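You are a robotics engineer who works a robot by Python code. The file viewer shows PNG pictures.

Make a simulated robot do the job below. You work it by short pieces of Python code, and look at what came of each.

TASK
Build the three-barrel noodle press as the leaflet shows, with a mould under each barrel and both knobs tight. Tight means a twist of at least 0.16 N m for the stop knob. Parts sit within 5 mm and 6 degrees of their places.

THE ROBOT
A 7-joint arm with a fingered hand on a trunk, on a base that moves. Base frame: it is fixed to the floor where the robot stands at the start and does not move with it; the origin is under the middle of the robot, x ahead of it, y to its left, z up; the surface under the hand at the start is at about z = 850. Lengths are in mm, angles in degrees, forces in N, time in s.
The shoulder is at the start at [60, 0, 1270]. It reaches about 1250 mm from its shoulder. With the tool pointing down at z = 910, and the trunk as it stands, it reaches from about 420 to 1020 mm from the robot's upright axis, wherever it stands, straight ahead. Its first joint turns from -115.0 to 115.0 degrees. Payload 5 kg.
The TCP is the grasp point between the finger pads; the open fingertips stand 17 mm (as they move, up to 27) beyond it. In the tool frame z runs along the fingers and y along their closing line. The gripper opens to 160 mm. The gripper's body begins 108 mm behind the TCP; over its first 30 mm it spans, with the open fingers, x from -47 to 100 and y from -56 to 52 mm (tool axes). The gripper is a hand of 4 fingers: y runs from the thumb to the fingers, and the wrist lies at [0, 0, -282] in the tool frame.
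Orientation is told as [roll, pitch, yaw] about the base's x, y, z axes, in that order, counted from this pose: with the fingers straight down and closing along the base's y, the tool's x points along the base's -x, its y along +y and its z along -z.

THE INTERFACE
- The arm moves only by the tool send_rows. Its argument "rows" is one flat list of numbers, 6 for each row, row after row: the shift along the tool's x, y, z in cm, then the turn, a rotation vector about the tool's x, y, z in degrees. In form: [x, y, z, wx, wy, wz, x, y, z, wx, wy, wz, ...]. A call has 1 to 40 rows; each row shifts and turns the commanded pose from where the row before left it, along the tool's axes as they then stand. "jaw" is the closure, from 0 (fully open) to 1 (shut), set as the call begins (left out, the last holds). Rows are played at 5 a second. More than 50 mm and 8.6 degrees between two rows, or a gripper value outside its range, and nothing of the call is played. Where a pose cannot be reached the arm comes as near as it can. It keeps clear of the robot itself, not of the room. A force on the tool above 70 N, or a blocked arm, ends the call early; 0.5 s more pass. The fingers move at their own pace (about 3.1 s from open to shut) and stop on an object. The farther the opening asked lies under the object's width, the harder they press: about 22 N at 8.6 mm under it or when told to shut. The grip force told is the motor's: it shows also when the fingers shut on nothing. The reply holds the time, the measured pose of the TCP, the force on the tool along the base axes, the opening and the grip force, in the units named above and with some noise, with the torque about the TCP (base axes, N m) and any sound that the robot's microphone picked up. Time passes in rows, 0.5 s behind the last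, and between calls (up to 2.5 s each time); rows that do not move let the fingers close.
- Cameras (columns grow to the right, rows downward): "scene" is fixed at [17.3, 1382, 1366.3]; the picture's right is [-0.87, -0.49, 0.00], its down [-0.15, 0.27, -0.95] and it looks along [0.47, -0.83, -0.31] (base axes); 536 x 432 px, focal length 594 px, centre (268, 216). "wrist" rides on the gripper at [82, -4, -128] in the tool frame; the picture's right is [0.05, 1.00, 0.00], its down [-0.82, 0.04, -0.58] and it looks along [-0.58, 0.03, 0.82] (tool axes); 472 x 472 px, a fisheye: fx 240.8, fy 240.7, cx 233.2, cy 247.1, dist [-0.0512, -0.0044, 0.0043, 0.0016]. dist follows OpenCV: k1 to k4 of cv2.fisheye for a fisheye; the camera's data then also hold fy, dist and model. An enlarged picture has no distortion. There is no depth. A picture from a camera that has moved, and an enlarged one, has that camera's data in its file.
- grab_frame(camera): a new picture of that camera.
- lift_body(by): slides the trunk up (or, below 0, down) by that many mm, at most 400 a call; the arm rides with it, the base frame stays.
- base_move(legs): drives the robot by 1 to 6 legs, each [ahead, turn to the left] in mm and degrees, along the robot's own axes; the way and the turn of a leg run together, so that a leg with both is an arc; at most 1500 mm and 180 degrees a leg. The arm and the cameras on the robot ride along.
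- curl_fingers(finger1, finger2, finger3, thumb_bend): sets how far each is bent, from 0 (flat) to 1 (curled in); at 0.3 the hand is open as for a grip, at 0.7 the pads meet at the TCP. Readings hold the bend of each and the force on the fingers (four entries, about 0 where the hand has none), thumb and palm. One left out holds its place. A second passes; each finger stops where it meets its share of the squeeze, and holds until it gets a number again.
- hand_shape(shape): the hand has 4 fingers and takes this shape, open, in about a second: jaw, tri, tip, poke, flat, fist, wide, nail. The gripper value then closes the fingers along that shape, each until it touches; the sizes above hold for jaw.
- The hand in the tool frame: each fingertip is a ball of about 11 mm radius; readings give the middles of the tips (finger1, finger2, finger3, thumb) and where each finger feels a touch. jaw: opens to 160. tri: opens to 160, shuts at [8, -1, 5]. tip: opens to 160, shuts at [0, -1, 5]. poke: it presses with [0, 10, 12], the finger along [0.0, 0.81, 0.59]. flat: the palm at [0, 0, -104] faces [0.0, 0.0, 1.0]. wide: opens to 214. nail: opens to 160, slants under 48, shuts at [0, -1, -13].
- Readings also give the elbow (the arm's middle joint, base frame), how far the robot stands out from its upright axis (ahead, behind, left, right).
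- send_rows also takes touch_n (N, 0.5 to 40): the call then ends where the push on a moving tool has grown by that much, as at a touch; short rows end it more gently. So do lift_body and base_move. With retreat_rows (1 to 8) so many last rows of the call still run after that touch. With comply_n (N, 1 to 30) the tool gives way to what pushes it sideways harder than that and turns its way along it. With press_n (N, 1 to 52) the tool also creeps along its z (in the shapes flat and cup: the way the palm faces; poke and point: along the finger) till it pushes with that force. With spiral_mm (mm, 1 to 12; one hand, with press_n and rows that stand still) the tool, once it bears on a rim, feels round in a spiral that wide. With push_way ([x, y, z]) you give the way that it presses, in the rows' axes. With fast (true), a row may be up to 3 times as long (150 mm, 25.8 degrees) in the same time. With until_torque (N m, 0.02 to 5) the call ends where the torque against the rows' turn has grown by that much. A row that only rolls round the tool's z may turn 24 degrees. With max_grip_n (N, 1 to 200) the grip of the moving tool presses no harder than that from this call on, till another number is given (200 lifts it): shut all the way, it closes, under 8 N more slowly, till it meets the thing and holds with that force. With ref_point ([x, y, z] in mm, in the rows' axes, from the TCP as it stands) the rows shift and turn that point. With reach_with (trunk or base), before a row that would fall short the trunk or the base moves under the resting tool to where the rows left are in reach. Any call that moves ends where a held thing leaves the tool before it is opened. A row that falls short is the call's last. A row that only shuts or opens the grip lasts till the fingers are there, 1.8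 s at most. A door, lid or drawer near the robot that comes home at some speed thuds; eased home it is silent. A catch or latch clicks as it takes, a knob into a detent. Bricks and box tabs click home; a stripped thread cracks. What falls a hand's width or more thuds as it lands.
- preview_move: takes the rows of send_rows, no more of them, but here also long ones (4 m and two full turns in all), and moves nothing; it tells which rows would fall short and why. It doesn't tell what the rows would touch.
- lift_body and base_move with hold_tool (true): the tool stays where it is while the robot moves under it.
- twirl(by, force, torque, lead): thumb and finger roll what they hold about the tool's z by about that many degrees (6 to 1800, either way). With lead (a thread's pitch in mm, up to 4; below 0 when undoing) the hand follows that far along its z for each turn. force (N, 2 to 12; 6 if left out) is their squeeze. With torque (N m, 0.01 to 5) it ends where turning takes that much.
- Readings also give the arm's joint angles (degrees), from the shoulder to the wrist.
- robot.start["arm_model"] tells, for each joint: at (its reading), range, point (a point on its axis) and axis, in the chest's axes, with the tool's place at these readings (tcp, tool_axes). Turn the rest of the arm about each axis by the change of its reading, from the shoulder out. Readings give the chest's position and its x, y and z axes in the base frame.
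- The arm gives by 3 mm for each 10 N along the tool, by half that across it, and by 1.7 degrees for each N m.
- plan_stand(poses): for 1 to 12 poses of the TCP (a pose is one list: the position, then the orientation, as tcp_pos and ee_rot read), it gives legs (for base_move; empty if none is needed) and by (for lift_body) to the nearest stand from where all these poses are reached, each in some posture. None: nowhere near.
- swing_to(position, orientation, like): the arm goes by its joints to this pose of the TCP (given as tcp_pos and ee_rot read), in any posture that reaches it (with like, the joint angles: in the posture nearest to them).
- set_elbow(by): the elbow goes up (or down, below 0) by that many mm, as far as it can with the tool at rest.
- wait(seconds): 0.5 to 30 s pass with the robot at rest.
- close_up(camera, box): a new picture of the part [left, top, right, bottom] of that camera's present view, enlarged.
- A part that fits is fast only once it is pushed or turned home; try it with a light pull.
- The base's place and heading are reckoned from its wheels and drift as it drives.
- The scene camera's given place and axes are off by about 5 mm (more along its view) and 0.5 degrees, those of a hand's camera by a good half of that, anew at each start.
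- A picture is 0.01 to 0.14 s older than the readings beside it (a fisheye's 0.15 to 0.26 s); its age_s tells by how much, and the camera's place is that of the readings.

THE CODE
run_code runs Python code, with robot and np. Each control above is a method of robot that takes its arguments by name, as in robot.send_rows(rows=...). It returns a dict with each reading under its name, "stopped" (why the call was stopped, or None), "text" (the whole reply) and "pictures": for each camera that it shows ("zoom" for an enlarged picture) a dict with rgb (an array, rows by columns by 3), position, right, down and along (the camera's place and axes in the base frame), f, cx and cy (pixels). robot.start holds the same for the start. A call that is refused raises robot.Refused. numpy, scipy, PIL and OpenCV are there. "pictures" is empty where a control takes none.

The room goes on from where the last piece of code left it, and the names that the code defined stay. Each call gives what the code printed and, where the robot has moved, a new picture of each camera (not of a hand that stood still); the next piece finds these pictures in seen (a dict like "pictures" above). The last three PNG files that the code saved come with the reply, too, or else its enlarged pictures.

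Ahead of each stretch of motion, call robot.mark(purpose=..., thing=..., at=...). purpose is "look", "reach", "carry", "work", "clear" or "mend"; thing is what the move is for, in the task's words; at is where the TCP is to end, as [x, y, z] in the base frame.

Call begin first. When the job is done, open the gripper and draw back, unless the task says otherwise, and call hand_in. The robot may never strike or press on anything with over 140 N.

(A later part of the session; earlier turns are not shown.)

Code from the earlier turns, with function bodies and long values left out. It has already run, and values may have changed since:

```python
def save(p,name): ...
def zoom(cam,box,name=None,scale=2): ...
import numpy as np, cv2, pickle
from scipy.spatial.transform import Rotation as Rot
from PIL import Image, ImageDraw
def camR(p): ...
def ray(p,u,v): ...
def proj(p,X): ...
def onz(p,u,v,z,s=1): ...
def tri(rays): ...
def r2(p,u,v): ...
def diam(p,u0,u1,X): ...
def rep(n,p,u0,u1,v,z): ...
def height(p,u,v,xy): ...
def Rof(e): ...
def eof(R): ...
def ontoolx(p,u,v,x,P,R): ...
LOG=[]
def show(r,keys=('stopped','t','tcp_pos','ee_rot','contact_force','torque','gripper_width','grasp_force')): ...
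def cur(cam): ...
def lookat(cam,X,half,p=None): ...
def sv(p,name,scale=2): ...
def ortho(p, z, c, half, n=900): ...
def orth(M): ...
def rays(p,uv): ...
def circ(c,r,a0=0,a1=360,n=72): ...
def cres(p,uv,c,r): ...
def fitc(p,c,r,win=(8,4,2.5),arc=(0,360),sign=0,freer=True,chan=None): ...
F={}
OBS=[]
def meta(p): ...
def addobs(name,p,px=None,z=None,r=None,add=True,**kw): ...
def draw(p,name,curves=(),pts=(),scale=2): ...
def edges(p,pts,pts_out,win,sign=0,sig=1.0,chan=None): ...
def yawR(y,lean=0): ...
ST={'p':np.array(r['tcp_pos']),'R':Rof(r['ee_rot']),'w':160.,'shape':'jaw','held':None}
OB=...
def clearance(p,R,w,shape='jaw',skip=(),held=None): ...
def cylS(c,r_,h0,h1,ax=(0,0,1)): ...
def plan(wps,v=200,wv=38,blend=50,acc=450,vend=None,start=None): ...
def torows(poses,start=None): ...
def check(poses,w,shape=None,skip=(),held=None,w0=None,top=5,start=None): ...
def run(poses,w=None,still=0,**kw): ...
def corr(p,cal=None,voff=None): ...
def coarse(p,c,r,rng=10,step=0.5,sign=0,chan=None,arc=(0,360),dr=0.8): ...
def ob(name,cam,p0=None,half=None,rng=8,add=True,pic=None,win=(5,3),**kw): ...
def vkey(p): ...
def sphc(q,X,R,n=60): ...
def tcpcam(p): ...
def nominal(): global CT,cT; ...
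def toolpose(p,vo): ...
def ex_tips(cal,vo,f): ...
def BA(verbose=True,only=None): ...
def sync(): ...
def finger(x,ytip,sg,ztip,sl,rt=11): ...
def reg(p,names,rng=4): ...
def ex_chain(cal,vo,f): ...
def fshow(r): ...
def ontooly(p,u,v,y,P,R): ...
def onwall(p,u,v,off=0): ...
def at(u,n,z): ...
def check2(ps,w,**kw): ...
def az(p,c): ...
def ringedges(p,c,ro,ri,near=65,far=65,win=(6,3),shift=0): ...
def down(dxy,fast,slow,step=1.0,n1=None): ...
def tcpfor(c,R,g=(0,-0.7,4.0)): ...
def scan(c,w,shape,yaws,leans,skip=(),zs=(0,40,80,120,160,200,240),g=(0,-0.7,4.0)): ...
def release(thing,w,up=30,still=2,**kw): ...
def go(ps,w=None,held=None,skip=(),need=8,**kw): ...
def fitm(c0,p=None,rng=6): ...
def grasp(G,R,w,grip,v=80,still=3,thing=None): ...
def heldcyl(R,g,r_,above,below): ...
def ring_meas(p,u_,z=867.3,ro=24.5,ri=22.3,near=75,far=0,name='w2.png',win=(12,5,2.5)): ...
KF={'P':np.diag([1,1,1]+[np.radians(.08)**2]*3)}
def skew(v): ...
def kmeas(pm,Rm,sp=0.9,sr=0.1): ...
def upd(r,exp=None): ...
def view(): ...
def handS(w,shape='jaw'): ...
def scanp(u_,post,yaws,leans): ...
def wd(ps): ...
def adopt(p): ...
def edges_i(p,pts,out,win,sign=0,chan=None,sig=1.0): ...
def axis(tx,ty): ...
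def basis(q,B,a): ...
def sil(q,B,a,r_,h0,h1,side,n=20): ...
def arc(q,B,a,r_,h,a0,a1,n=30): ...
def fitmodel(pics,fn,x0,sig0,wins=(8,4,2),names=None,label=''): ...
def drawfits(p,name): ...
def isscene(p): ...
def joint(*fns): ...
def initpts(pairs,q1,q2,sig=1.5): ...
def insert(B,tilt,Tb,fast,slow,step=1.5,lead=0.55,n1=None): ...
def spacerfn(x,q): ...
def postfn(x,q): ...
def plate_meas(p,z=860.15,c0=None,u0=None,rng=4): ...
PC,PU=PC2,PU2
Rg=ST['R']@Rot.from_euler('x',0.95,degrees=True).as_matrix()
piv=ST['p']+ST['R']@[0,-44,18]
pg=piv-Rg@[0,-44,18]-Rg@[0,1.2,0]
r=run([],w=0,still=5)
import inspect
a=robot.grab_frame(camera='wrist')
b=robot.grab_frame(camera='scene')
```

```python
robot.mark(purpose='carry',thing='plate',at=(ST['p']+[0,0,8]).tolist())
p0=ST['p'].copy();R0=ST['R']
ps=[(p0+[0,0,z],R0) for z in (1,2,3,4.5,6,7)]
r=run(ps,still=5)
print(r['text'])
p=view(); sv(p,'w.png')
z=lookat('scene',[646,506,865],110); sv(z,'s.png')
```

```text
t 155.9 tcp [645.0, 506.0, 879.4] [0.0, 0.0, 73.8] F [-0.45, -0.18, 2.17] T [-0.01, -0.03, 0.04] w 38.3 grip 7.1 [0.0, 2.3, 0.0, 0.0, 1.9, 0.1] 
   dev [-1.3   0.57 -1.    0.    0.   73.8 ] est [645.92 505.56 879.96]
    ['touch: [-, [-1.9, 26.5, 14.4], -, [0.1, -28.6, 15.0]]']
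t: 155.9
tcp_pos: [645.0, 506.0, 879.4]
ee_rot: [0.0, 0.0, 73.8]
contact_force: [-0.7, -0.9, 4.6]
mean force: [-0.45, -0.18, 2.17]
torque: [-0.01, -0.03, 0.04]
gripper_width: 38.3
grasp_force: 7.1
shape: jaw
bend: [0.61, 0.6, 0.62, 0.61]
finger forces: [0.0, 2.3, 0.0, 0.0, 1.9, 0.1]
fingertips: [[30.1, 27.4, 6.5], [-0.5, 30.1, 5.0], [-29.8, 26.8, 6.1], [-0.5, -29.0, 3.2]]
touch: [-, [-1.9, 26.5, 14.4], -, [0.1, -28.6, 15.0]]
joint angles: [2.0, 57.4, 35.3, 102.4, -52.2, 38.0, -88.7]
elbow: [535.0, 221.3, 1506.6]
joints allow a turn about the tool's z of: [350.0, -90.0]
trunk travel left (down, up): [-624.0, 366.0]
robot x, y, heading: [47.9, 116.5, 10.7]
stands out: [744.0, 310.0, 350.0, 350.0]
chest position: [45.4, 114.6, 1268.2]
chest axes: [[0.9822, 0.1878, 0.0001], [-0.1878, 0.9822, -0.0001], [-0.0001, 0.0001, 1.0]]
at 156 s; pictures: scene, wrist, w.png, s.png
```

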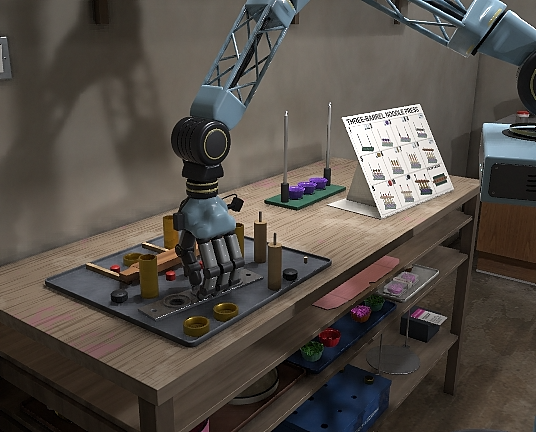

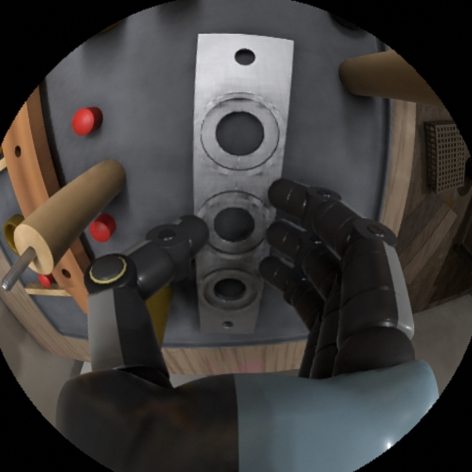

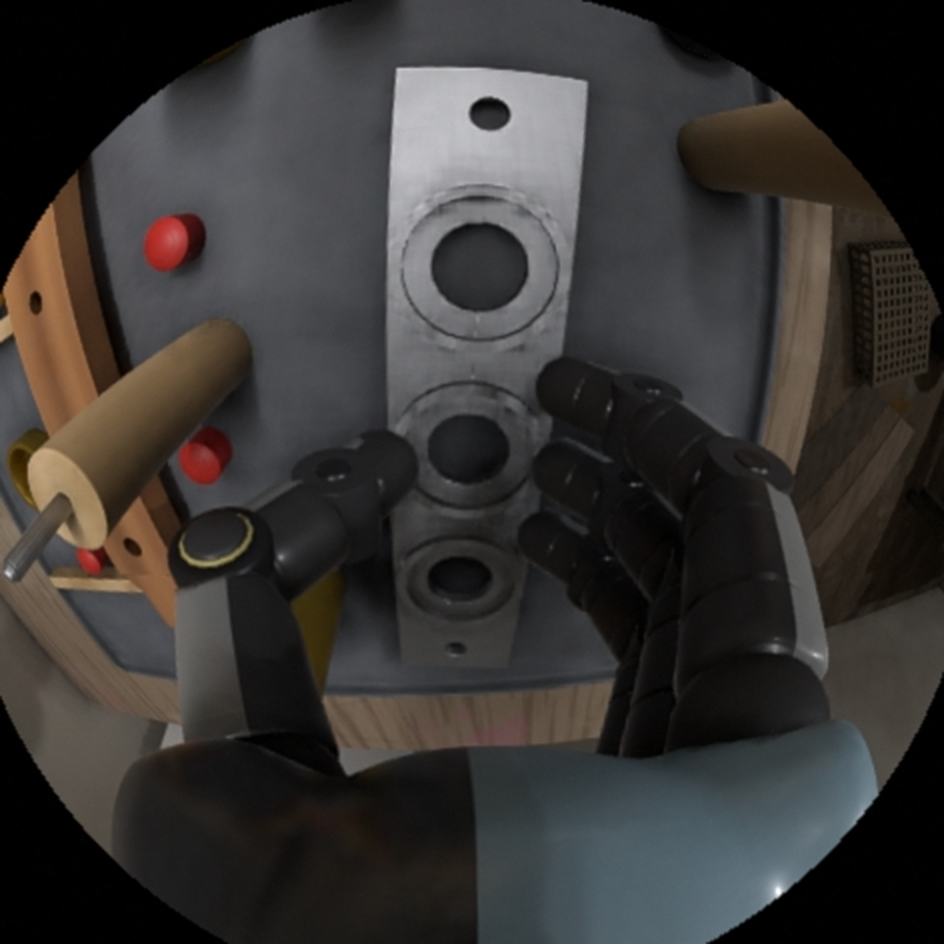

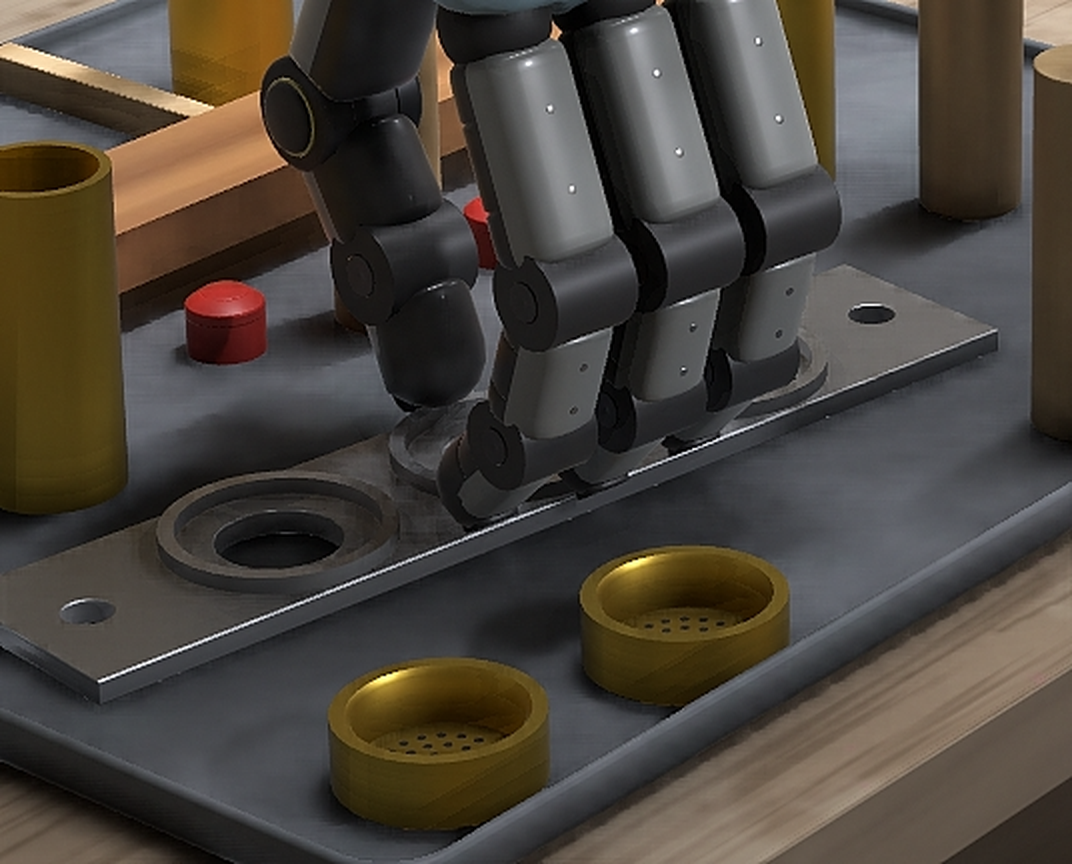

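```python
for r in LOG[-14:]:
    print(r['t'],r['shape'],r['tcp_pos'],'F',r.get('mean force',r['contact_force']),'w',r['gripper_width'],'g',r['grasp_force'],'bend',r['bend'],'ff',r['finger forces'],'\n    tips',r['fingertips'],'\n    ',[l for l in r['text'].split('\n') if l.startswith('touch')],r['stopped'])
P=ST['p'];R=ST['R']
z1=lookat('scene',P+R@[0,-30,5],28); z2=lookat('scene',P+R@[-15,32,3],36)
pw=cur('wrist')
z3=lookat('wrist',P+R@[0,-32,3],25,pw); z4=lookat('wrist',P+R@[15,32,3],32,pw)
ims=[Image.fromarray(z['rgb']).resize((700,int(700*z['rgb'].shape[0]/z['rgb'].shape[1])),Image.LANCZOS) for z in (z1,z2,z3,z4)]
def gam(im,g=0.6): return Image.fromarray((255*(np.asarray(im)/255.)**g).astype(np.uint8))
W=Image.new('RGB',(1400,1300))
for i,im in enumerate(ims): W.paste(gam(im),((i%2)*700,(i//2)*600))
W.save('t.png')
```

```text
122.9 jaw [789.8, -106.3, 915.7] F [-1.1, 0.1, 0.6] w 19.2 g 6.9 bend [0.67, 0.64, 0.68, 0.65] ff [0.0, 3.9, 0.0, 0.0, 4.1, 0.0] 
    tips [[29.9, 16.2, 4.8], [0.3, 21.9, 7.0], [-30.1, 16.0, 5.3], [-0.1, -20.0, 3.6]] 
     ['touch: [-, [-0.3, 13.7, 6.3], -, [-3.5, -10.0, 5.0]]'] None
124.7 jaw [789.6, -105.7, 912.6] F [0.2, 0.0, 1.2] w 20.0 g 7.1 bend [0.67, 0.64, 0.68, 0.65] ff [0.0, 4.3, 0.0, 0.0, 4.5, 0.1] 
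    tips [[29.9, 16.2, 4.8], [0.7, 21.9, 5.9], [-30.1, 16.0, 5.3], [-0.1, -20.0, 3.6]] 
     ['touch: [-, [0.2, 13.9, 6.1], -, [-2.5, -10.2, 5.1]]'] stopped in row 6: the force on the tool changed by as much as was asked; the commanded pose now lies on the row's line, as far along as the tool got
127.9 jaw [795.9, -62.0, 942.1] F [-0.1, 1.0, -0.8] w 48.9 g 0.0 bend [0.58, 0.58, 0.58, 0.58] ff [0.0, 0.1, 0.0, 0.1, 0.0, 0.0] 
    tips [[29.9, 33.9, 6.2], [0.9, 34.6, 5.5], [-30.5, 34.0, 5.9], [-0.4, -37.2, 3.6]] 
     [] None
134.2 jaw [650.0, 505.6, 917.8] F [0.2, 0.17, 0.38] w 73.1 g 0.0 bend [0.52, 0.52, 0.52, 0.52] ff [0.0, 0.0, 0.0, 0.0, 0.1, 0.0] 
    tips [[29.2, 47.0, 5.5], [0.2, 47.4, 5.9], [-29.1, 46.6, 6.6], [0.2, -48.3, 4.1]] 
     [] None
138.1 jaw [649.4, 505.8, 874.0] F [-0.1, -0.4, 1.0] w 68.2 g 0.0 bend [0.53, 0.53, 0.53, 0.53] ff [0.0, 0.0, 1.0, 0.1, 0.0, 0.0] 
    tips [[29.6, 44.9, 6.5], [-0.3, 43.1, 5.8], [-30.7, 45.4, 6.5], [0.1, -46.8, 4.2]] 
     ['touch: [-, -, [-30.4, 44.6, 18.1], -]'] stopped in row 17: the force on the tool changed by as much as was asked; the commanded pose now lies on the row's line, as far along as the tool got
139.3 fingers [651.6, 505.5, 878.5] F [1.52, -0.47, 6.23] w 69.5 g 8.6 bend [0.53, 0.55, 0.53, 0.65] ff [0.0, 5.7, 0.0, 0.0, 12.0, 0.1] 
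    tips [[29.6, 44.9, 6.5], [0.5, 38.6, 10.5], [-30.7, 45.4, 6.5], [-0.2, -34.0, 9.5]] 
     ['touch: [-, [1.3, 32.8, 14.7], -, [0.3, -31.9, 18.3]]'] None
141.1 fingers [651.5, 506.1, 884.3] F [1.22, 0.44, 4.13] w 64.4 g 4.4 bend [0.53, 0.56, 0.53, 0.68] ff [0.0, 2.7, 0.0, 0.1, 5.3, 0.0] 
    tips [[29.6, 44.9, 6.5], [-0.3, 35.8, 12.4], [-30.7, 45.4, 6.5], [0.1, -27.9, 9.9]] 
     ['touch: [-, [1.4, 31.9, 19.6], -, [1.1, -22.7, 18.9]]'] None
144.1 jaw [645.4, 504.9, 874.6] F [-0.6, -0.1, 0.3] w 76.1 g 0.1 bend [0.48, 0.54, 0.44, 0.53] ff [0.0, 0.1, 0.1, 0.0, 0.8, 0.1] 
    tips [[30.1, 54.2, 6.3], [-0.2, 42.6, 7.6], [-30.1, 62.5, 6.3], [0.3, -46.5, 4.0]] 
     ['touch: [-, -, -, [0.0, -51.8, 18.0]]'] stopped in row 8: the force on the tool changed by as much as was asked; the commanded pose now lies on the row's line, as far along as the tool got
146.4 jaw [643.0, 506.1, 873.8] F [-0.44, -0.22, 3.05] w 62.9 g 0.1 bend [0.55, 0.54, 0.54, 0.54] ff [0.0, 0.0, 0.1, 0.0, 5.8, 0.0] 
    tips [[29.5, 40.8, 5.8], [0.1, 41.4, 6.0], [-30.8, 42.0, 5.9], [-0.2, -43.7, 3.6]] 
     ['touch: [-, -, -, [1.0, -49.9, 18.4]]'] None
147.8 jaw [644.7, 505.4, 874.8] F [0.54, -0.25, 3.88] w 49.9 g 4.8 bend [0.59, 0.58, 0.59, 0.57] ff [0.9, 1.7, 1.0, 0.0, 5.3, 0.0] 
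    tips [[30.1, 32.7, 5.8], [0.2, 33.7, 6.4], [-29.5, 32.8, 6.0], [-0.2, -38.7, 4.3]] 
     ['touch: [[29.9, 26.4, 13.2], [-0.5, 26.6, 8.2], [-29.5, 27.2, 12.9], [-1.0, -33.4, 12.1]]'] None
149.0 jaw [644.7, 505.5, 874.9] F [1.07, -0.63, 4.23] w 49.3 g 4.8 bend [0.59, 0.58, 0.59, 0.57] ff [1.1, 1.6, 1.2, 0.0, 5.5, 0.0] 
    tips [[30.1, 32.7, 5.8], [0.2, 33.7, 6.4], [-29.5, 32.8, 6.0], [-0.2, -38.7, 4.3]] 
     ['touch: [[29.7, 27.2, 13.0], [-1.0, 25.9, 9.6], [-30.2, 26.9, 13.0], [-0.7, -34.3, 11.0]]'] None
151.7 jaw [644.8, 505.2, 873.3] F [0.15, 0.46, 5.85] w 61.0 g 0.0 bend [0.55, 0.55, 0.55, 0.55] ff [2.6, 0.2, 2.4, 0.0, 0.8, 0.0] 
    tips [[29.7, 41.2, 6.3], [0.3, 41.1, 5.2], [-29.9, 40.8, 6.5], [0.0, -41.6, 4.3]] 
     ['touch: [[32.2, 40.7, 17.5], -, [-28.8, 40.8, 18.1], [2.4, -48.3, 17.9]]'] None
153.2 jaw [644.5, 505.3, 873.3] F [-0.34, 0.22, 6.36] w 51.1 g 5.4 bend [0.58, 0.58, 0.58, 0.57] ff [1.8, 2.5, 1.3, 0.0, 6.3, 0.0] 
    tips [[29.7, 34.8, 5.6], [0.1, 34.3, 5.2], [-29.6, 35.0, 6.5], [-0.5, -38.4, 3.5]] 
     ['touch: [[29.7, 30.2, 15.2], [-0.8, 27.9, 10.9], [-30.2, 27.7, 12.3], [-0.9, -34.2, 12.0]]'] None
155.9 jaw [645.0, 506.0, 879.4] F [-0.45, -0.18, 2.17] w 38.3 g 7.1 bend [0.61, 0.6, 0.62, 0.61] ff [0.0, 2.3, 0.0, 0.0, 1.9, 0.1] 
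    tips [[30.1, 27.4, 6.5], [-0.5, 30.1, 5.0], [-29.8, 26.8, 6.1], [-0.5, -29.0, 3.2]] 
     ['touch: [-, [-1.9, 26.5, 14.4], -, [0.1, -28.6, 15.0]]'] None
at 156 s; pictures: t.png
```

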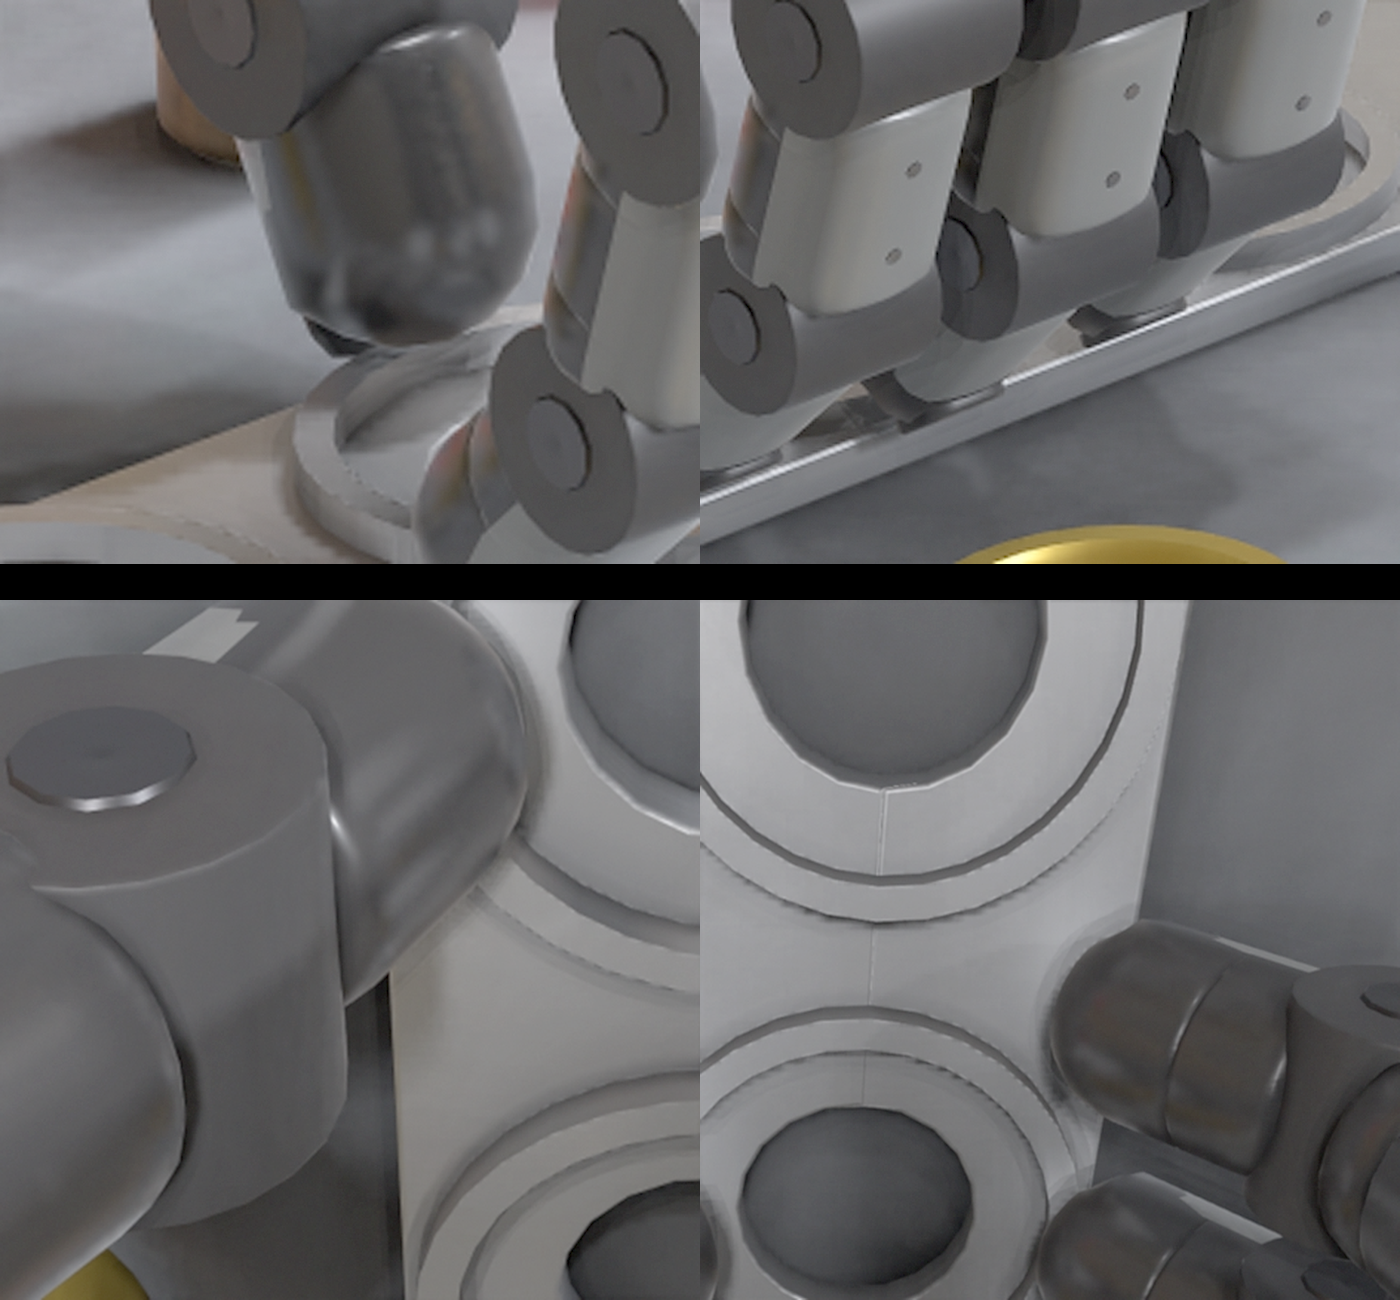

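```python
print(R0, ST['R'], ST['p'])
R0=np.diag([-1.,1,-1])
import types,builtins
used=set()
def names(co):
    s=set(co.co_names)
    for c in co.co_consts:
        if isinstance(c,types.CodeType): s|=names(c)
    return s
for k,v in list(globals().items()):
    if isinstance(v,types.FunctionType) and v.__globals__ is globals() and k not in('names','f'): used|=names(v.__code__)
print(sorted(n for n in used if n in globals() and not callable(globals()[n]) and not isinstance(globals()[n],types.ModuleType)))
ST['R']=Rof([0,0,73.72]); ST['p']=np.array([645.3,505.6,880.0]); KF['P']=np.diag([1,1,1]+[np.radians(.1)**2]*3); KF['last']=None
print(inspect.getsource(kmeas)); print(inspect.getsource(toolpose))
p=view(); print(ST['p'],eof(ST['R']))
c,u=plate_meas(p); print(c,np.degrees(np.arctan2(u[1],u[0])))
F['d1'][:2]=[559,562]
z1,c1_,rr,uv=ob('d1','scene',add=False)
draw(z1,'t.png',[circ(c1_,rr)],[uv])
```

```text
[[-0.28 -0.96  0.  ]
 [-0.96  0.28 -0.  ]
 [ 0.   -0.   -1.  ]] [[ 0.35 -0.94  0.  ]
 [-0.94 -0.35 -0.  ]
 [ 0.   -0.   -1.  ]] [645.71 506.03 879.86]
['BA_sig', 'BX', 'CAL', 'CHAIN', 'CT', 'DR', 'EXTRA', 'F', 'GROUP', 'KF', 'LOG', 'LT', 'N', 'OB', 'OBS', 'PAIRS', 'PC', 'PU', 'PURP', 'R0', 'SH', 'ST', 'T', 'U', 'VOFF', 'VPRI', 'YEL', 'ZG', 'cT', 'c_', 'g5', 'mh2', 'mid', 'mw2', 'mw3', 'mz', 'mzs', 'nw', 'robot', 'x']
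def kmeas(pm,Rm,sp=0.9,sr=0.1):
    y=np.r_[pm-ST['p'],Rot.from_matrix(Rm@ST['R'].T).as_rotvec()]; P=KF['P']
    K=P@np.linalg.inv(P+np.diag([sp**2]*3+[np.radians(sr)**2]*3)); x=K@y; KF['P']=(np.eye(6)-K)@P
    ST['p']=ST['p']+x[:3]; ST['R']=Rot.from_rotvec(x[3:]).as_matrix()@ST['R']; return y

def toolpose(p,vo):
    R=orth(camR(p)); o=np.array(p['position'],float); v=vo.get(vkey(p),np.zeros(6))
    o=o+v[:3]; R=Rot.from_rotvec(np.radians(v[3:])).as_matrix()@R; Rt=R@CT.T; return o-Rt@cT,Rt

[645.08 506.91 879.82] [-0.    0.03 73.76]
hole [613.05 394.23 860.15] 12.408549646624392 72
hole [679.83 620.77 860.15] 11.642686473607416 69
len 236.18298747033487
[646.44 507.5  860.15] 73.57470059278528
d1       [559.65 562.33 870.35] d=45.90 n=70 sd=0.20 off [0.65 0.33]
at 156 s; pictures: t.png
```

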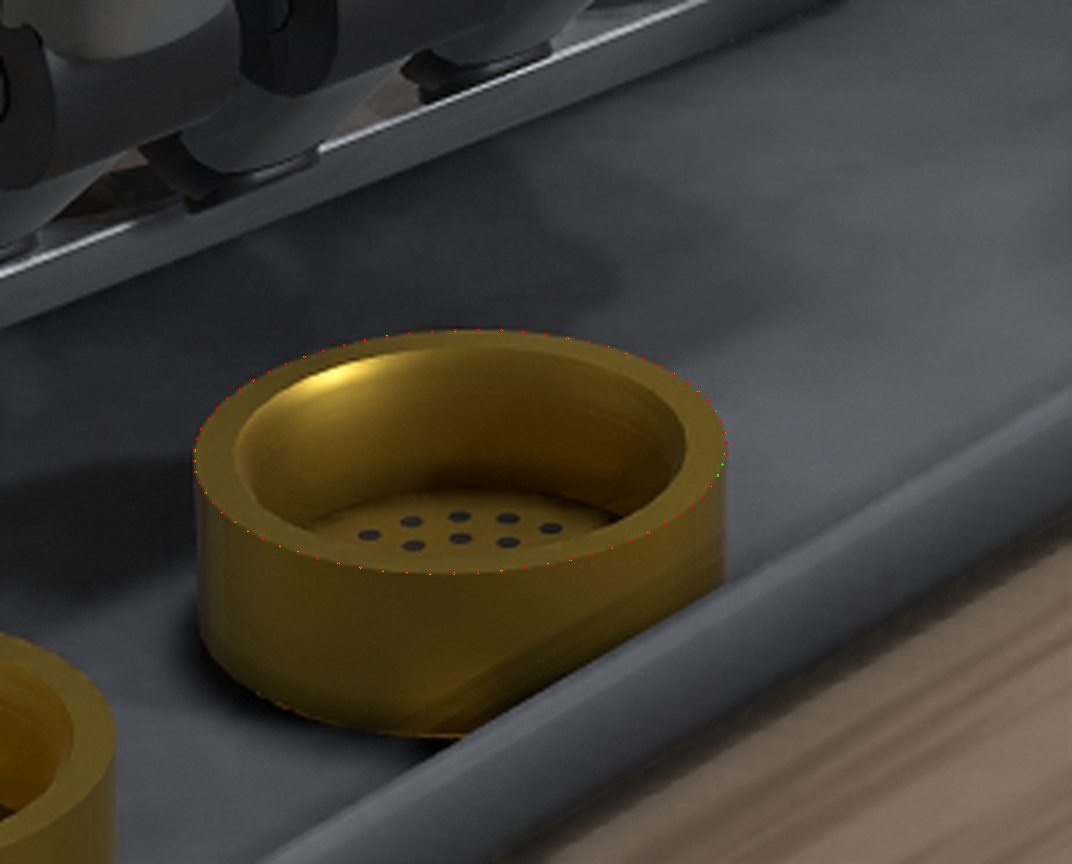

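```python
F['d1'][:2]=[559.65,562.33]; OB['d1']=(559.65,562.33,23,854,871)
OBS[:]=[o for o in OBS if o[0]!='d1']; OBS.append(('d1',meta(z1),uv))
PC=np.array([646.2,506.7,860.15]); PL=np.array([-PU[1],PU[0],0])
Rp=yawR(73.6)
for dl in (-12,-6,0,6):
  for du in (-35,-42,-50,-58):
    c=PC+PU*du+PL*dl; c[2]=873.0
    o={}
    for w in (66,52):
        for n,d in clearance(c,Rp,w,'tip',skip=('plate','floor')).items(): o[n]=min(o.get(n,99),d)
    c[2]=879; j=clearance(c,Rp,38,'jaw',skip=('plate','floor'))
    # plate itself
    pl={n:max(abs((np.array([v[0],v[1],0])-c)@PU)-133,abs((np.array([v[0],v[1],0])-c)@PL)-29)-v[2] for n,v in OB.items()}
    print(dl,du,[(n,round(float(d),1)) for n,d in sorted(o.items(),key=lambda x:x[1])[:4]],'| jaw',[(n,round(float(d),1)) for n,d in sorted(j.items(),key=lambda x:x[1])[:1]],'| plate',[(n,round(float(d),1)) for n,d in sorted(pl.items(),key=lambda x:x[1])[:2]])
z=lookat('scene',[535,490,860],60); 
draw(z,'t.png',[np.array([[493.5+55*t,234+441*t,zz] for t in np.linspace(0,1,400)]) for zz in (854,860)],[])
```

```text
-12 -35 [('pC', -20.6), ('pCp', -0.7), ('d1', 0.4), ('rimF', 6.0)] | jaw [('pC', -14.2)] | plate [('bL', 13.1), ('pB', 14.6)]
-12 -42 [('pC', -19.1), ('pCp', 0.1), ('rimF', 5.4), ('d1', 7.3)] | jaw [('pC', -13.3)] | plate [('pB', 7.6), ('bL', 13.1)]
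-12 -50 [('pC', -13.2), ('pCp', 3.8), ('rimF', 4.7), ('pA', 11.8)] | jaw [('pC', -9.0)] | plate [('pB', -0.4), ('pBp', 10.6)]
-12 -58 [('pC', -5.9), ('pA', 3.8), ('rimF', 4.2), ('pCp', 9.4)] | jaw [('pC', -2.9)] | plate [('pB', -8.4), ('pBp', 2.6)]
-6 -35 [('pC', -14.7), ('d1', 0.4), ('rimF', 3.4), ('pCp', 4.1)] | jaw [('pC', -8.2)] | plate [('pB', 14.6), ('bL', 19.1)]
-6 -42 [('pC', -13.7), ('rimF', 3.1), ('pCp', 4.7), ('d1', 7.2)] | jaw [('pC', -7.5)] | plate [('pB', 7.6), ('pBp', 18.6)]
-6 -50 [('pC', -9.3), ('rimF', 2.9), ('pCp', 7.8), ('pA', 11.8)] | jaw [('pC', -4.2)] | plate [('pB', -0.4), ('pBp', 10.6)]
-6 -58 [('pC', -3.2), ('rimF', 2.8), ('pA', 3.8), ('pCp', 12.7)] | jaw [('pC', 0.9)] | plate [('pB', -2.7), ('pBp', 8.3)]
0 -35 [('pC', -8.7), ('d1', 1.4), ('rimF', 2.8), ('pCp', 9.4)] | jaw [('pC', -2.2)] | plate [('pB', 14.6), ('k1', 20.0)]
0 -42 [('pC', -8.0), ('rimF', 2.8), ('d1', 8.1), ('pCp', 9.9)] | jaw [('pC', -1.7)] | plate [('pB', 7.6), ('pBp', 18.6)]
0 -50 [('pC', -4.6), ('rimF', 2.8), ('pA', 11.9), ('pCp', 12.5)] | jaw [('pC', 1.0)] | plate [('pB', 3.3), ('pBp', 14.3)]
0 -58 [('pC', 0.6), ('rimF', 2.8), ('pA', 3.9), ('pAp', 14.9)] | jaw [('pA', 5.2)] | plate [('pB', 3.3), ('pBp', 14.3)]
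6 -35 [('pC', -2.7), ('rimF', 2.9), ('d1', 3.3), ('pCp', 14.3)] | jaw [('pC', 3.8)] | plate [('k1', 14.0), ('pB', 14.6)]
6 -42 [('pC', -2.2), ('rimF', 2.8), ('d1', 9.7), ('pCp', 14.7)] | jaw [('pC', 4.2)] | plate [('pB', 9.3), ('k1', 14.0)]
6 -50 [('pC', 0.5), ('rimF', 2.8), ('pA', 12.1), ('pCp', 16.9)] | jaw [('pC', 6.4)] | plate [('pB', 9.3), ('k1', 14.0)]
6 -58 [('rimF', 2.8), ('pA', 4.1), ('pC', 5.0), ('pAp', 14.9)] | jaw [('pA', 4.0)] | plate [('pB', 9.3), ('k1', 14.0)]
at 156 s; pictures: t.png
```

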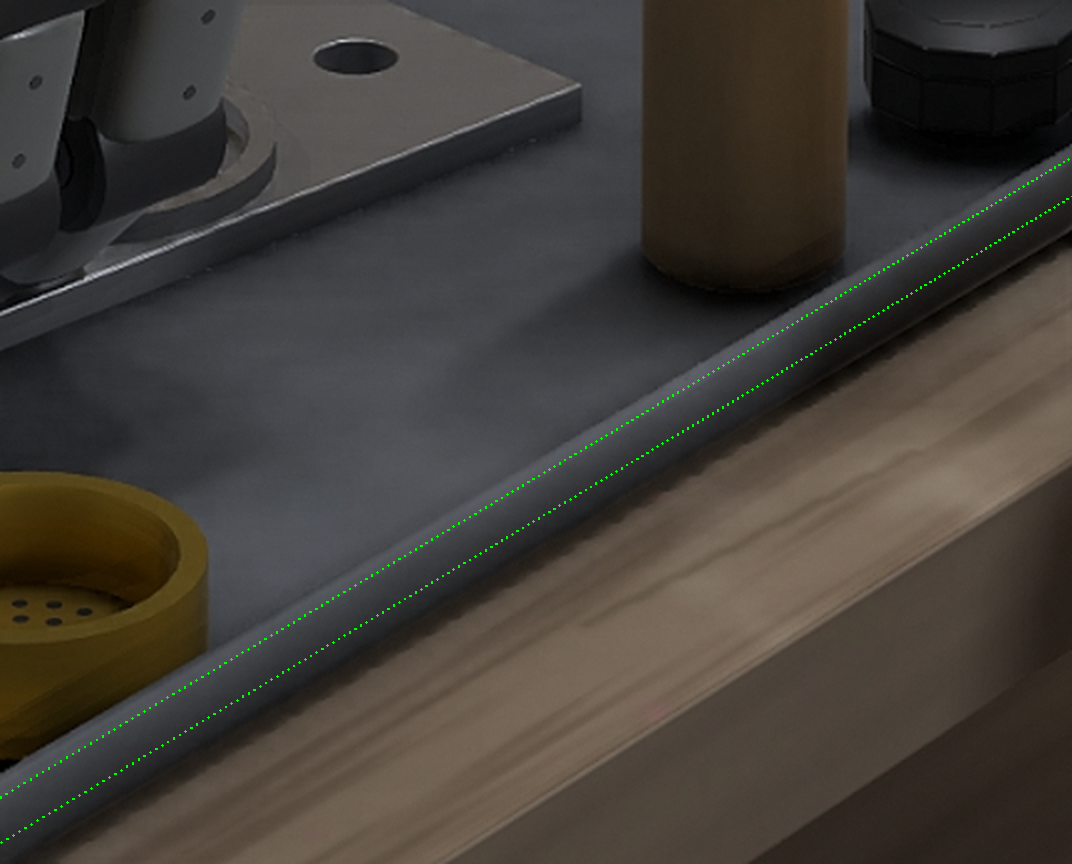

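```python
Rp=yawR(73.6)
G=np.array([646.2,507.0,893.0])
robot.mark(purpose='mend',thing='plate',at=[646.2,507.0,883.0])
r=run(plan([(G,Rp)],v=40,acc=120),w=66,max_grip_n=200)
r=upd(robot.curl_fingers(finger1=.535,finger2=.535,finger3=.535,thumb_bend=.535),(ST['p'],ST['R']))
print(r['fingertips'],r['bend'])
p=view(); c,u=plate_meas(p); print(c,np.degrees(np.arctan2(u[1],u[0])),ST['p'])
z=lookat('scene',[640,506,875],65); sv(z,'s.png')
```

```text
t 157.0 tcp [646.9, 506.3, 891.5] [0.0, 0.0, 73.7] F [-0.7, -0.7, 0.4] T [0.01, 0.02, 0.02] w 65.3 grip 0.0 [0.0, 0.0, 0.0, 0.0, 0.0, 0.0] 
   dev [ 0.7 -0.7 -1.5  0.   0.   0.1] est [646.46 506.74 892.45]
t 157.9 tcp [646.7, 506.2, 891.2] [0.0, 0.0, 73.7] F [-0.14, -0.15, -0.15] T [-0.01, 0.0, 0.01] w 80.6 grip 0.1 [0.0, 0.0, 0.0, 0.0, 0.0, 0.0] 
   dev [ 0.24 -0.54 -1.25 -0.   -0.    0.07] est [646.47 506.72 892.39]
[[29.7, 43.7, 6.1], [0.1, 43.8, 6.0], [-30.3, 43.7, 5.9], [-0.6, -46.0, 4.3]] [0.53, 0.53, 0.53, 0.53]
hole [613.59 394.22 860.15] 12.413936029136568 72
hole [680.61 620.88 860.15] 11.643391109051919 70
len 236.36174271204484
[647.1  507.55 860.15] 73.52724268936751 [646.27 507.27 892.23]
at 158 s; pictures: scene, wrist, s.png
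```

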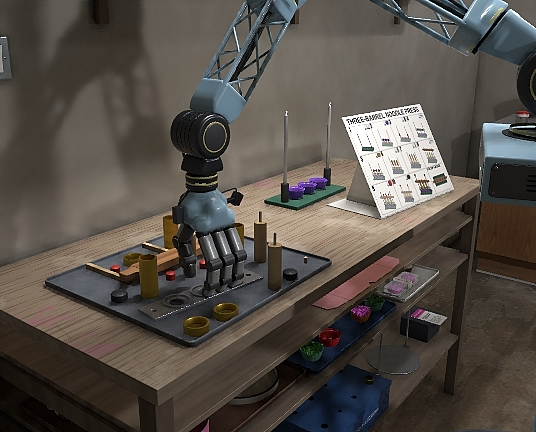

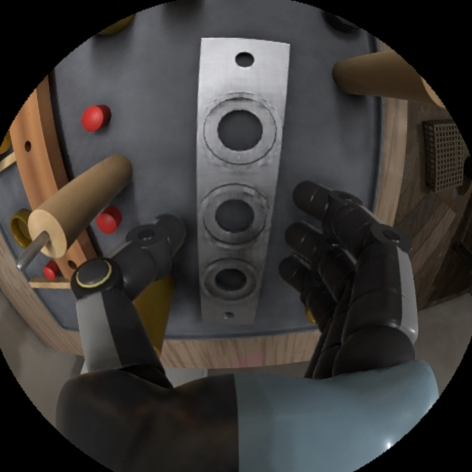

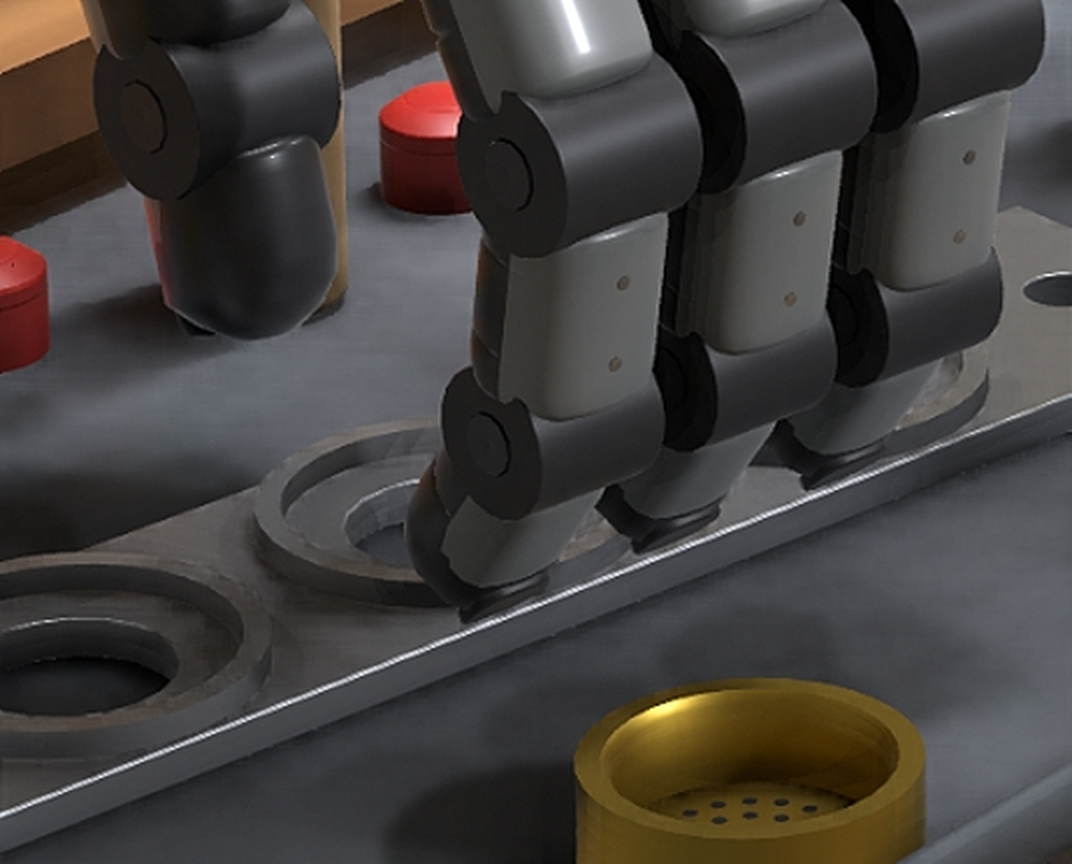

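```python
robot.mark(purpose='reach',thing='plate',at=[646.8,507.4,873.3])
ps=down([646.8-ST['p'][0],507.4-ST['p'][1]],ST['p'][2]-876.5,4,step=0.8)
print(np.array([p for p,_ in ps]))
r=run(ps,still=2,touch_n=5)
print(r['fingertips'])
r=upd(robot.curl_fingers(finger1=.66,finger2=.66,finger3=.66,thumb_bend=.66),(ST['p'],ST['R']))
print(r['fingertips'],r['bend'])
z=lookat('scene',[640,506,875],65); sv(z,'s.png')
```

```text
[[646.48 507.32 888.29]
 [646.69 507.37 884.36]
 [646.8  507.4  880.43]
 [646.8  507.4  876.5 ]
 [646.8  507.4  875.7 ]
 [646.8  507.4  874.9 ]
 [646.8  507.4  874.1 ]
 [646.8  507.4  873.3 ]
 [646.8  507.4  872.5 ]]
t 160.4 tcp [647.2, 504.3, 873.0] [0.2, 0.0, 73.6] F [0.79, 0.24, 2.92] T [0.03, 0.16, 0.04] w 80.7 grip 1.9 [1.7, 1.1, 1.4, 0.1, 0.0, 0.0] 
   dev [ 0.4  -3.1   0.5   0.07  0.17 -0.07] est [646.89 506.69 872.61]
    ['touch: [[30.0, 45.0, 19.3], [0.4, 44.9, 19.4], [-30.1, 44.8, 20.0], -]']
[[30.1, 45.2, 5.9], [0.1, 43.8, 6.0], [-29.1, 44.3, 5.9], [-0.6, -46.0, 4.3]]
t 161.5 tcp [649.5, 504.8, 874.8] [-0.1, -0.1, 73.7] F [2.18, -0.81, 6.45] T [0.05, -0.04, 0.06] w 63.6 grip 9.6 [1.6, 2.1, 3.7, 0.0, 11.8, 0.0] 
   dev [ 2.61 -1.89  2.19  0.07 -0.18  0.05] est [648.98 505.18 874.37]
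    ['touch: [[31.3, 36.4, 16.5], [-0.5, 34.6, 10.9], [-30.5, 35.2, 14.7], [0.5, -24.9, 12.9]]']
[[30.0, 42.0, 8.8], [-0.1, 42.4, 9.1], [-31.0, 40.5, 8.1], [-0.3, -30.3, 6.4]] [0.54, 0.54, 0.55, 0.64]
at 161 s; pictures: scene, wrist, s.png
```

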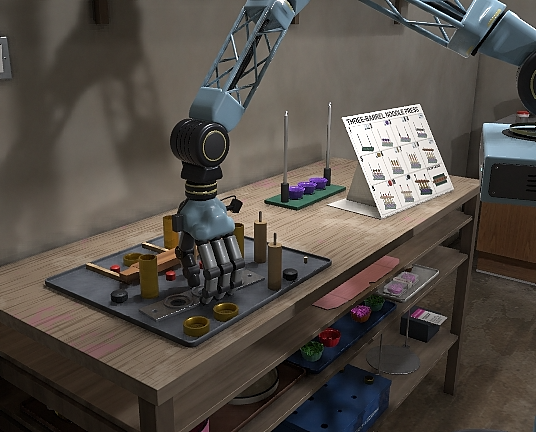

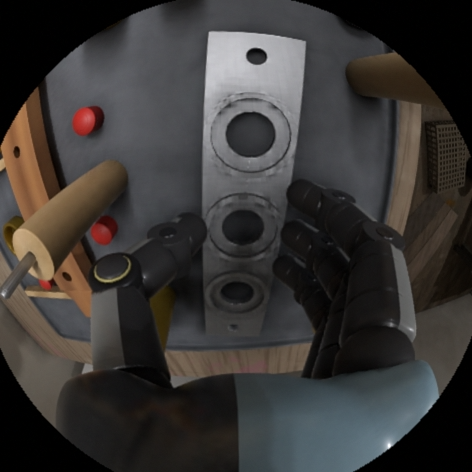

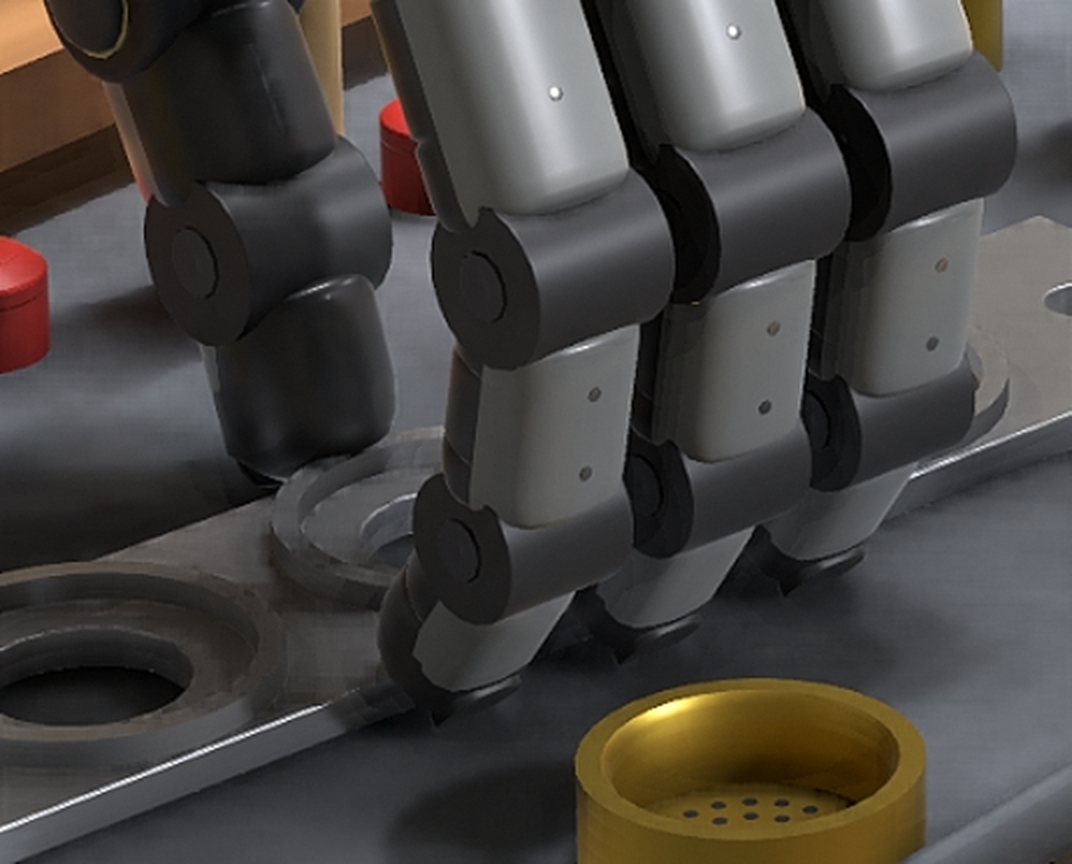

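```python
r=upd(robot.curl_fingers(finger1=.68,finger2=.68,finger3=.68),(ST['p'],ST['R']))
print(r['fingertips'],r['bend'])
r=run([],still=4)
print(r['fingertips'],r['bend'])
z=lookat('scene',[640,506,875],65); sv(z,'s.png')
```

```text
t 162.3 tcp [647.8, 505.3, 877.1] [0.2, -0.2, 73.8] F [1.35, -1.58, 10.65] T [0.11, 0.17, 0.04] w 61.1 grip 12.6 [3.4, 4.3, 5.7, 0.0, 11.6, 0.0] 
   dev [-1.18  0.12  2.73  0.24  0.09  0.14] est [648.45 505.23 875.58]
    ['touch: [[30.1, 33.2, 15.4], [-1.3, 32.5, 12.5], [-30.0, 33.6, 15.8], [-1.3, -23.0, 11.4]]']
[[29.9, 38.1, 7.6], [-0.5, 40.0, 8.7], [-29.5, 36.6, 8.9], [-0.3, -31.2, 5.9]] [0.56, 0.55, 0.56, 0.64]
t 163.2 tcp [647.8, 505.3, 877.1] [0.3, -0.2, 73.8] F [1.07, -1.66, 11.06] T [0.13, 0.19, -0.01] w 61.1 grip 12.2 [3.2, 4.3, 5.7, 0.0, 11.4, 0.0] 
   dev [-0.65  0.07  1.52  0.26  0.18  0.14] est [648.25 505.25 876.05]
    ['touch: [[30.5, 34.1, 15.8], [-1.0, 32.0, 12.6], [-30.0, 34.2, 16.2], [-0.6, -22.6, 12.7]]']
[[29.9, 38.1, 7.6], [-0.5, 40.0, 8.7], [-29.5, 36.6, 8.9], [-0.3, -31.2, 5.9]] [0.56, 0.55, 0.56, 0.64]
at 163 s; pictures: scene, wrist, s.png
```

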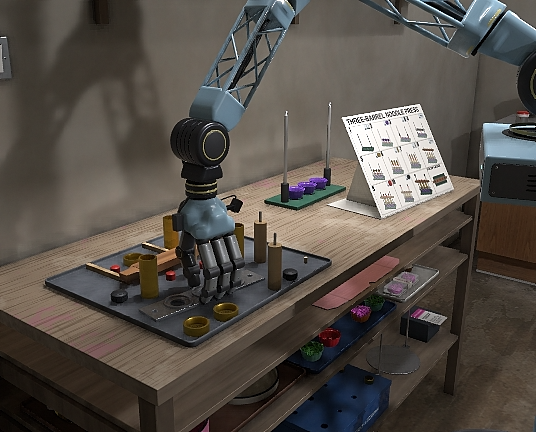

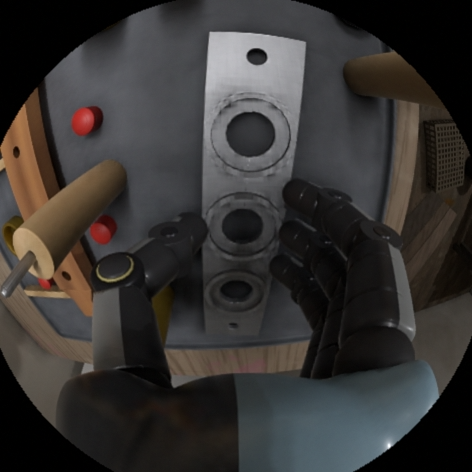

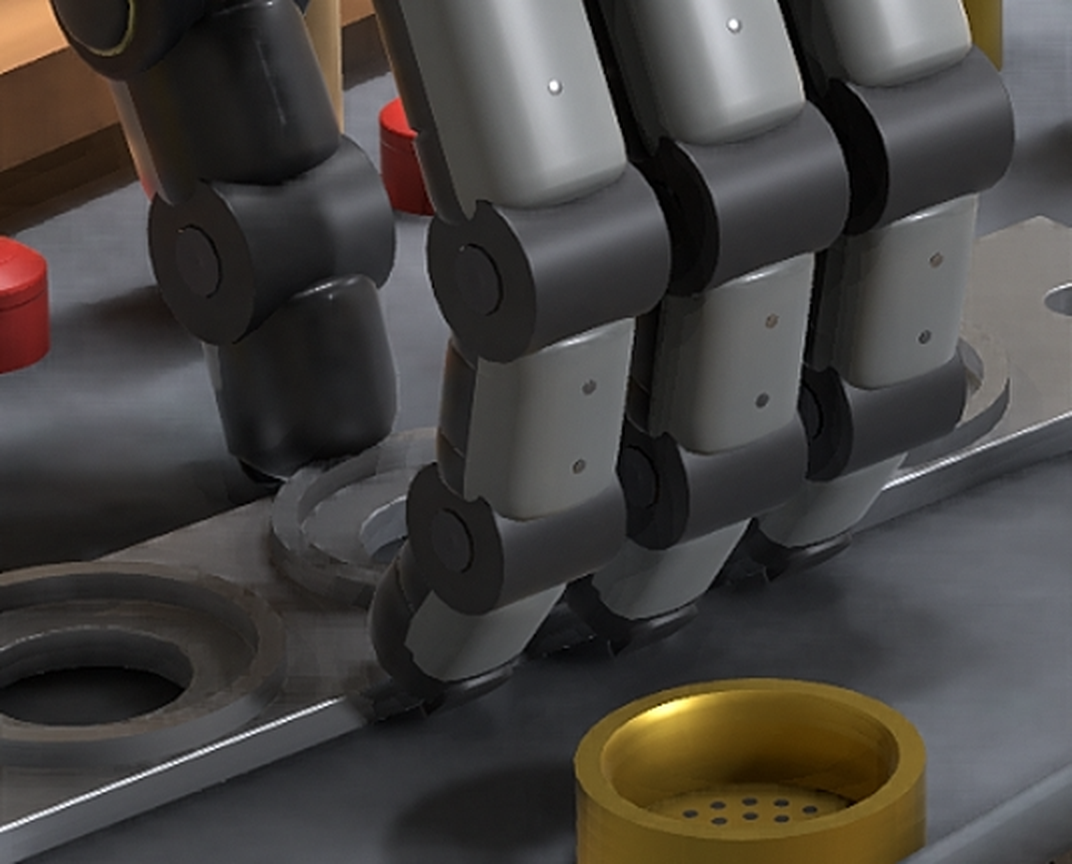

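```python
robot.mark(purpose='mend',thing='plate',at=[642.0,508.5,893.0])
r=upd(robot.curl_fingers(finger1=.52,finger2=.52,finger3=.52,thumb_bend=.54),(ST['p'],ST['R']))
print(r['fingertips'])
ST['p']=np.array([646.8,507.2,872.5]); ST['R']=Rp; KF['P']=np.diag([.5,.5,.1]+[np.radians(.05)**2]*3)
r=run(plan([(np.array([643.5,508.2,894.0]),Rp)],v=60,acc=150))
r=run([],w=64,still=5)
print(r['fingertips'])
p=view(); c,u=plate_meas(p,c0=np.array([641.5,508.5,860.15]),rng=6); print(c,np.degrees(np.arctan2(u[1],u[0])),ST['p'])
z=lookat('scene',[640,506,875],65); sv(z,'s.png')
```

```text
t 164.5 tcp [644.2, 507.0, 875.9] [0.7, 0.0, 73.7] F [0.1, -0.64, 8.41] T [0.18, 0.32, 0.0] w 82.0 grip 3.4 [0.1, 4.7, 2.1, 0.1, 0.0, 0.1] 
   dev [-4.05  1.75 -0.15  0.18  0.62  0.04] est [644.96 506.67 875.93]
    ['touch: [-, [-0.2, 41.7, 20.4], [-29.9, 48.3, 20.8], -]']
[[30.4, 39.9, 8.3], [-0.2, 41.1, 8.6], [-30.1, 46.2, 8.6], [0.2, -51.7, 5.8]]
t 165.6 tcp [645.6, 507.1, 881.5] [-0.1, 0.0, 73.7] F [-0.7, -0.5, 0.2] T [-0.02, 0.01, -0.01] w 82.4 grip 0.0 [0.1, 0.0, 0.0, 0.0, 0.1, 0.0] STOP: stopped in row 4: the held thing left the tool; the commanded pose is now the measured one
   dev [  2.1   -1.1  -12.5   -0.03  -0.1    0.1 ] est [645.49 507.39 881.49]
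t 166.9 tcp [645.7, 507.2, 881.4] [-0.1, 0.0, 73.6] F [-0.16, 0.25, -0.01] T [0.0, -0.02, -0.01] w 63.1 grip 0.1 [0.0, 0.0, 0.0, 0.0, 0.0, 0.1] 
   dev [ 0.21 -0.19 -0.09 -0.02 -0.08 -0.02] est [645.51 507.38 881.48]
[[29.4, 42.1, 6.9], [-0.1, 43.1, 6.2], [-29.7, 43.3, 7.9], [-0.5, -44.1, 3.8]]
hole [611.41 394.61 860.15] 12.40250211099954 72
hole [679.99 620.93 860.15] 11.643037585874756 70
len 236.48287359848095
[645.7  507.77 860.15] 73.14213707580414 [645.59 507.54 881.41]
at 167 s; pictures: scene, wrist, s.png
```

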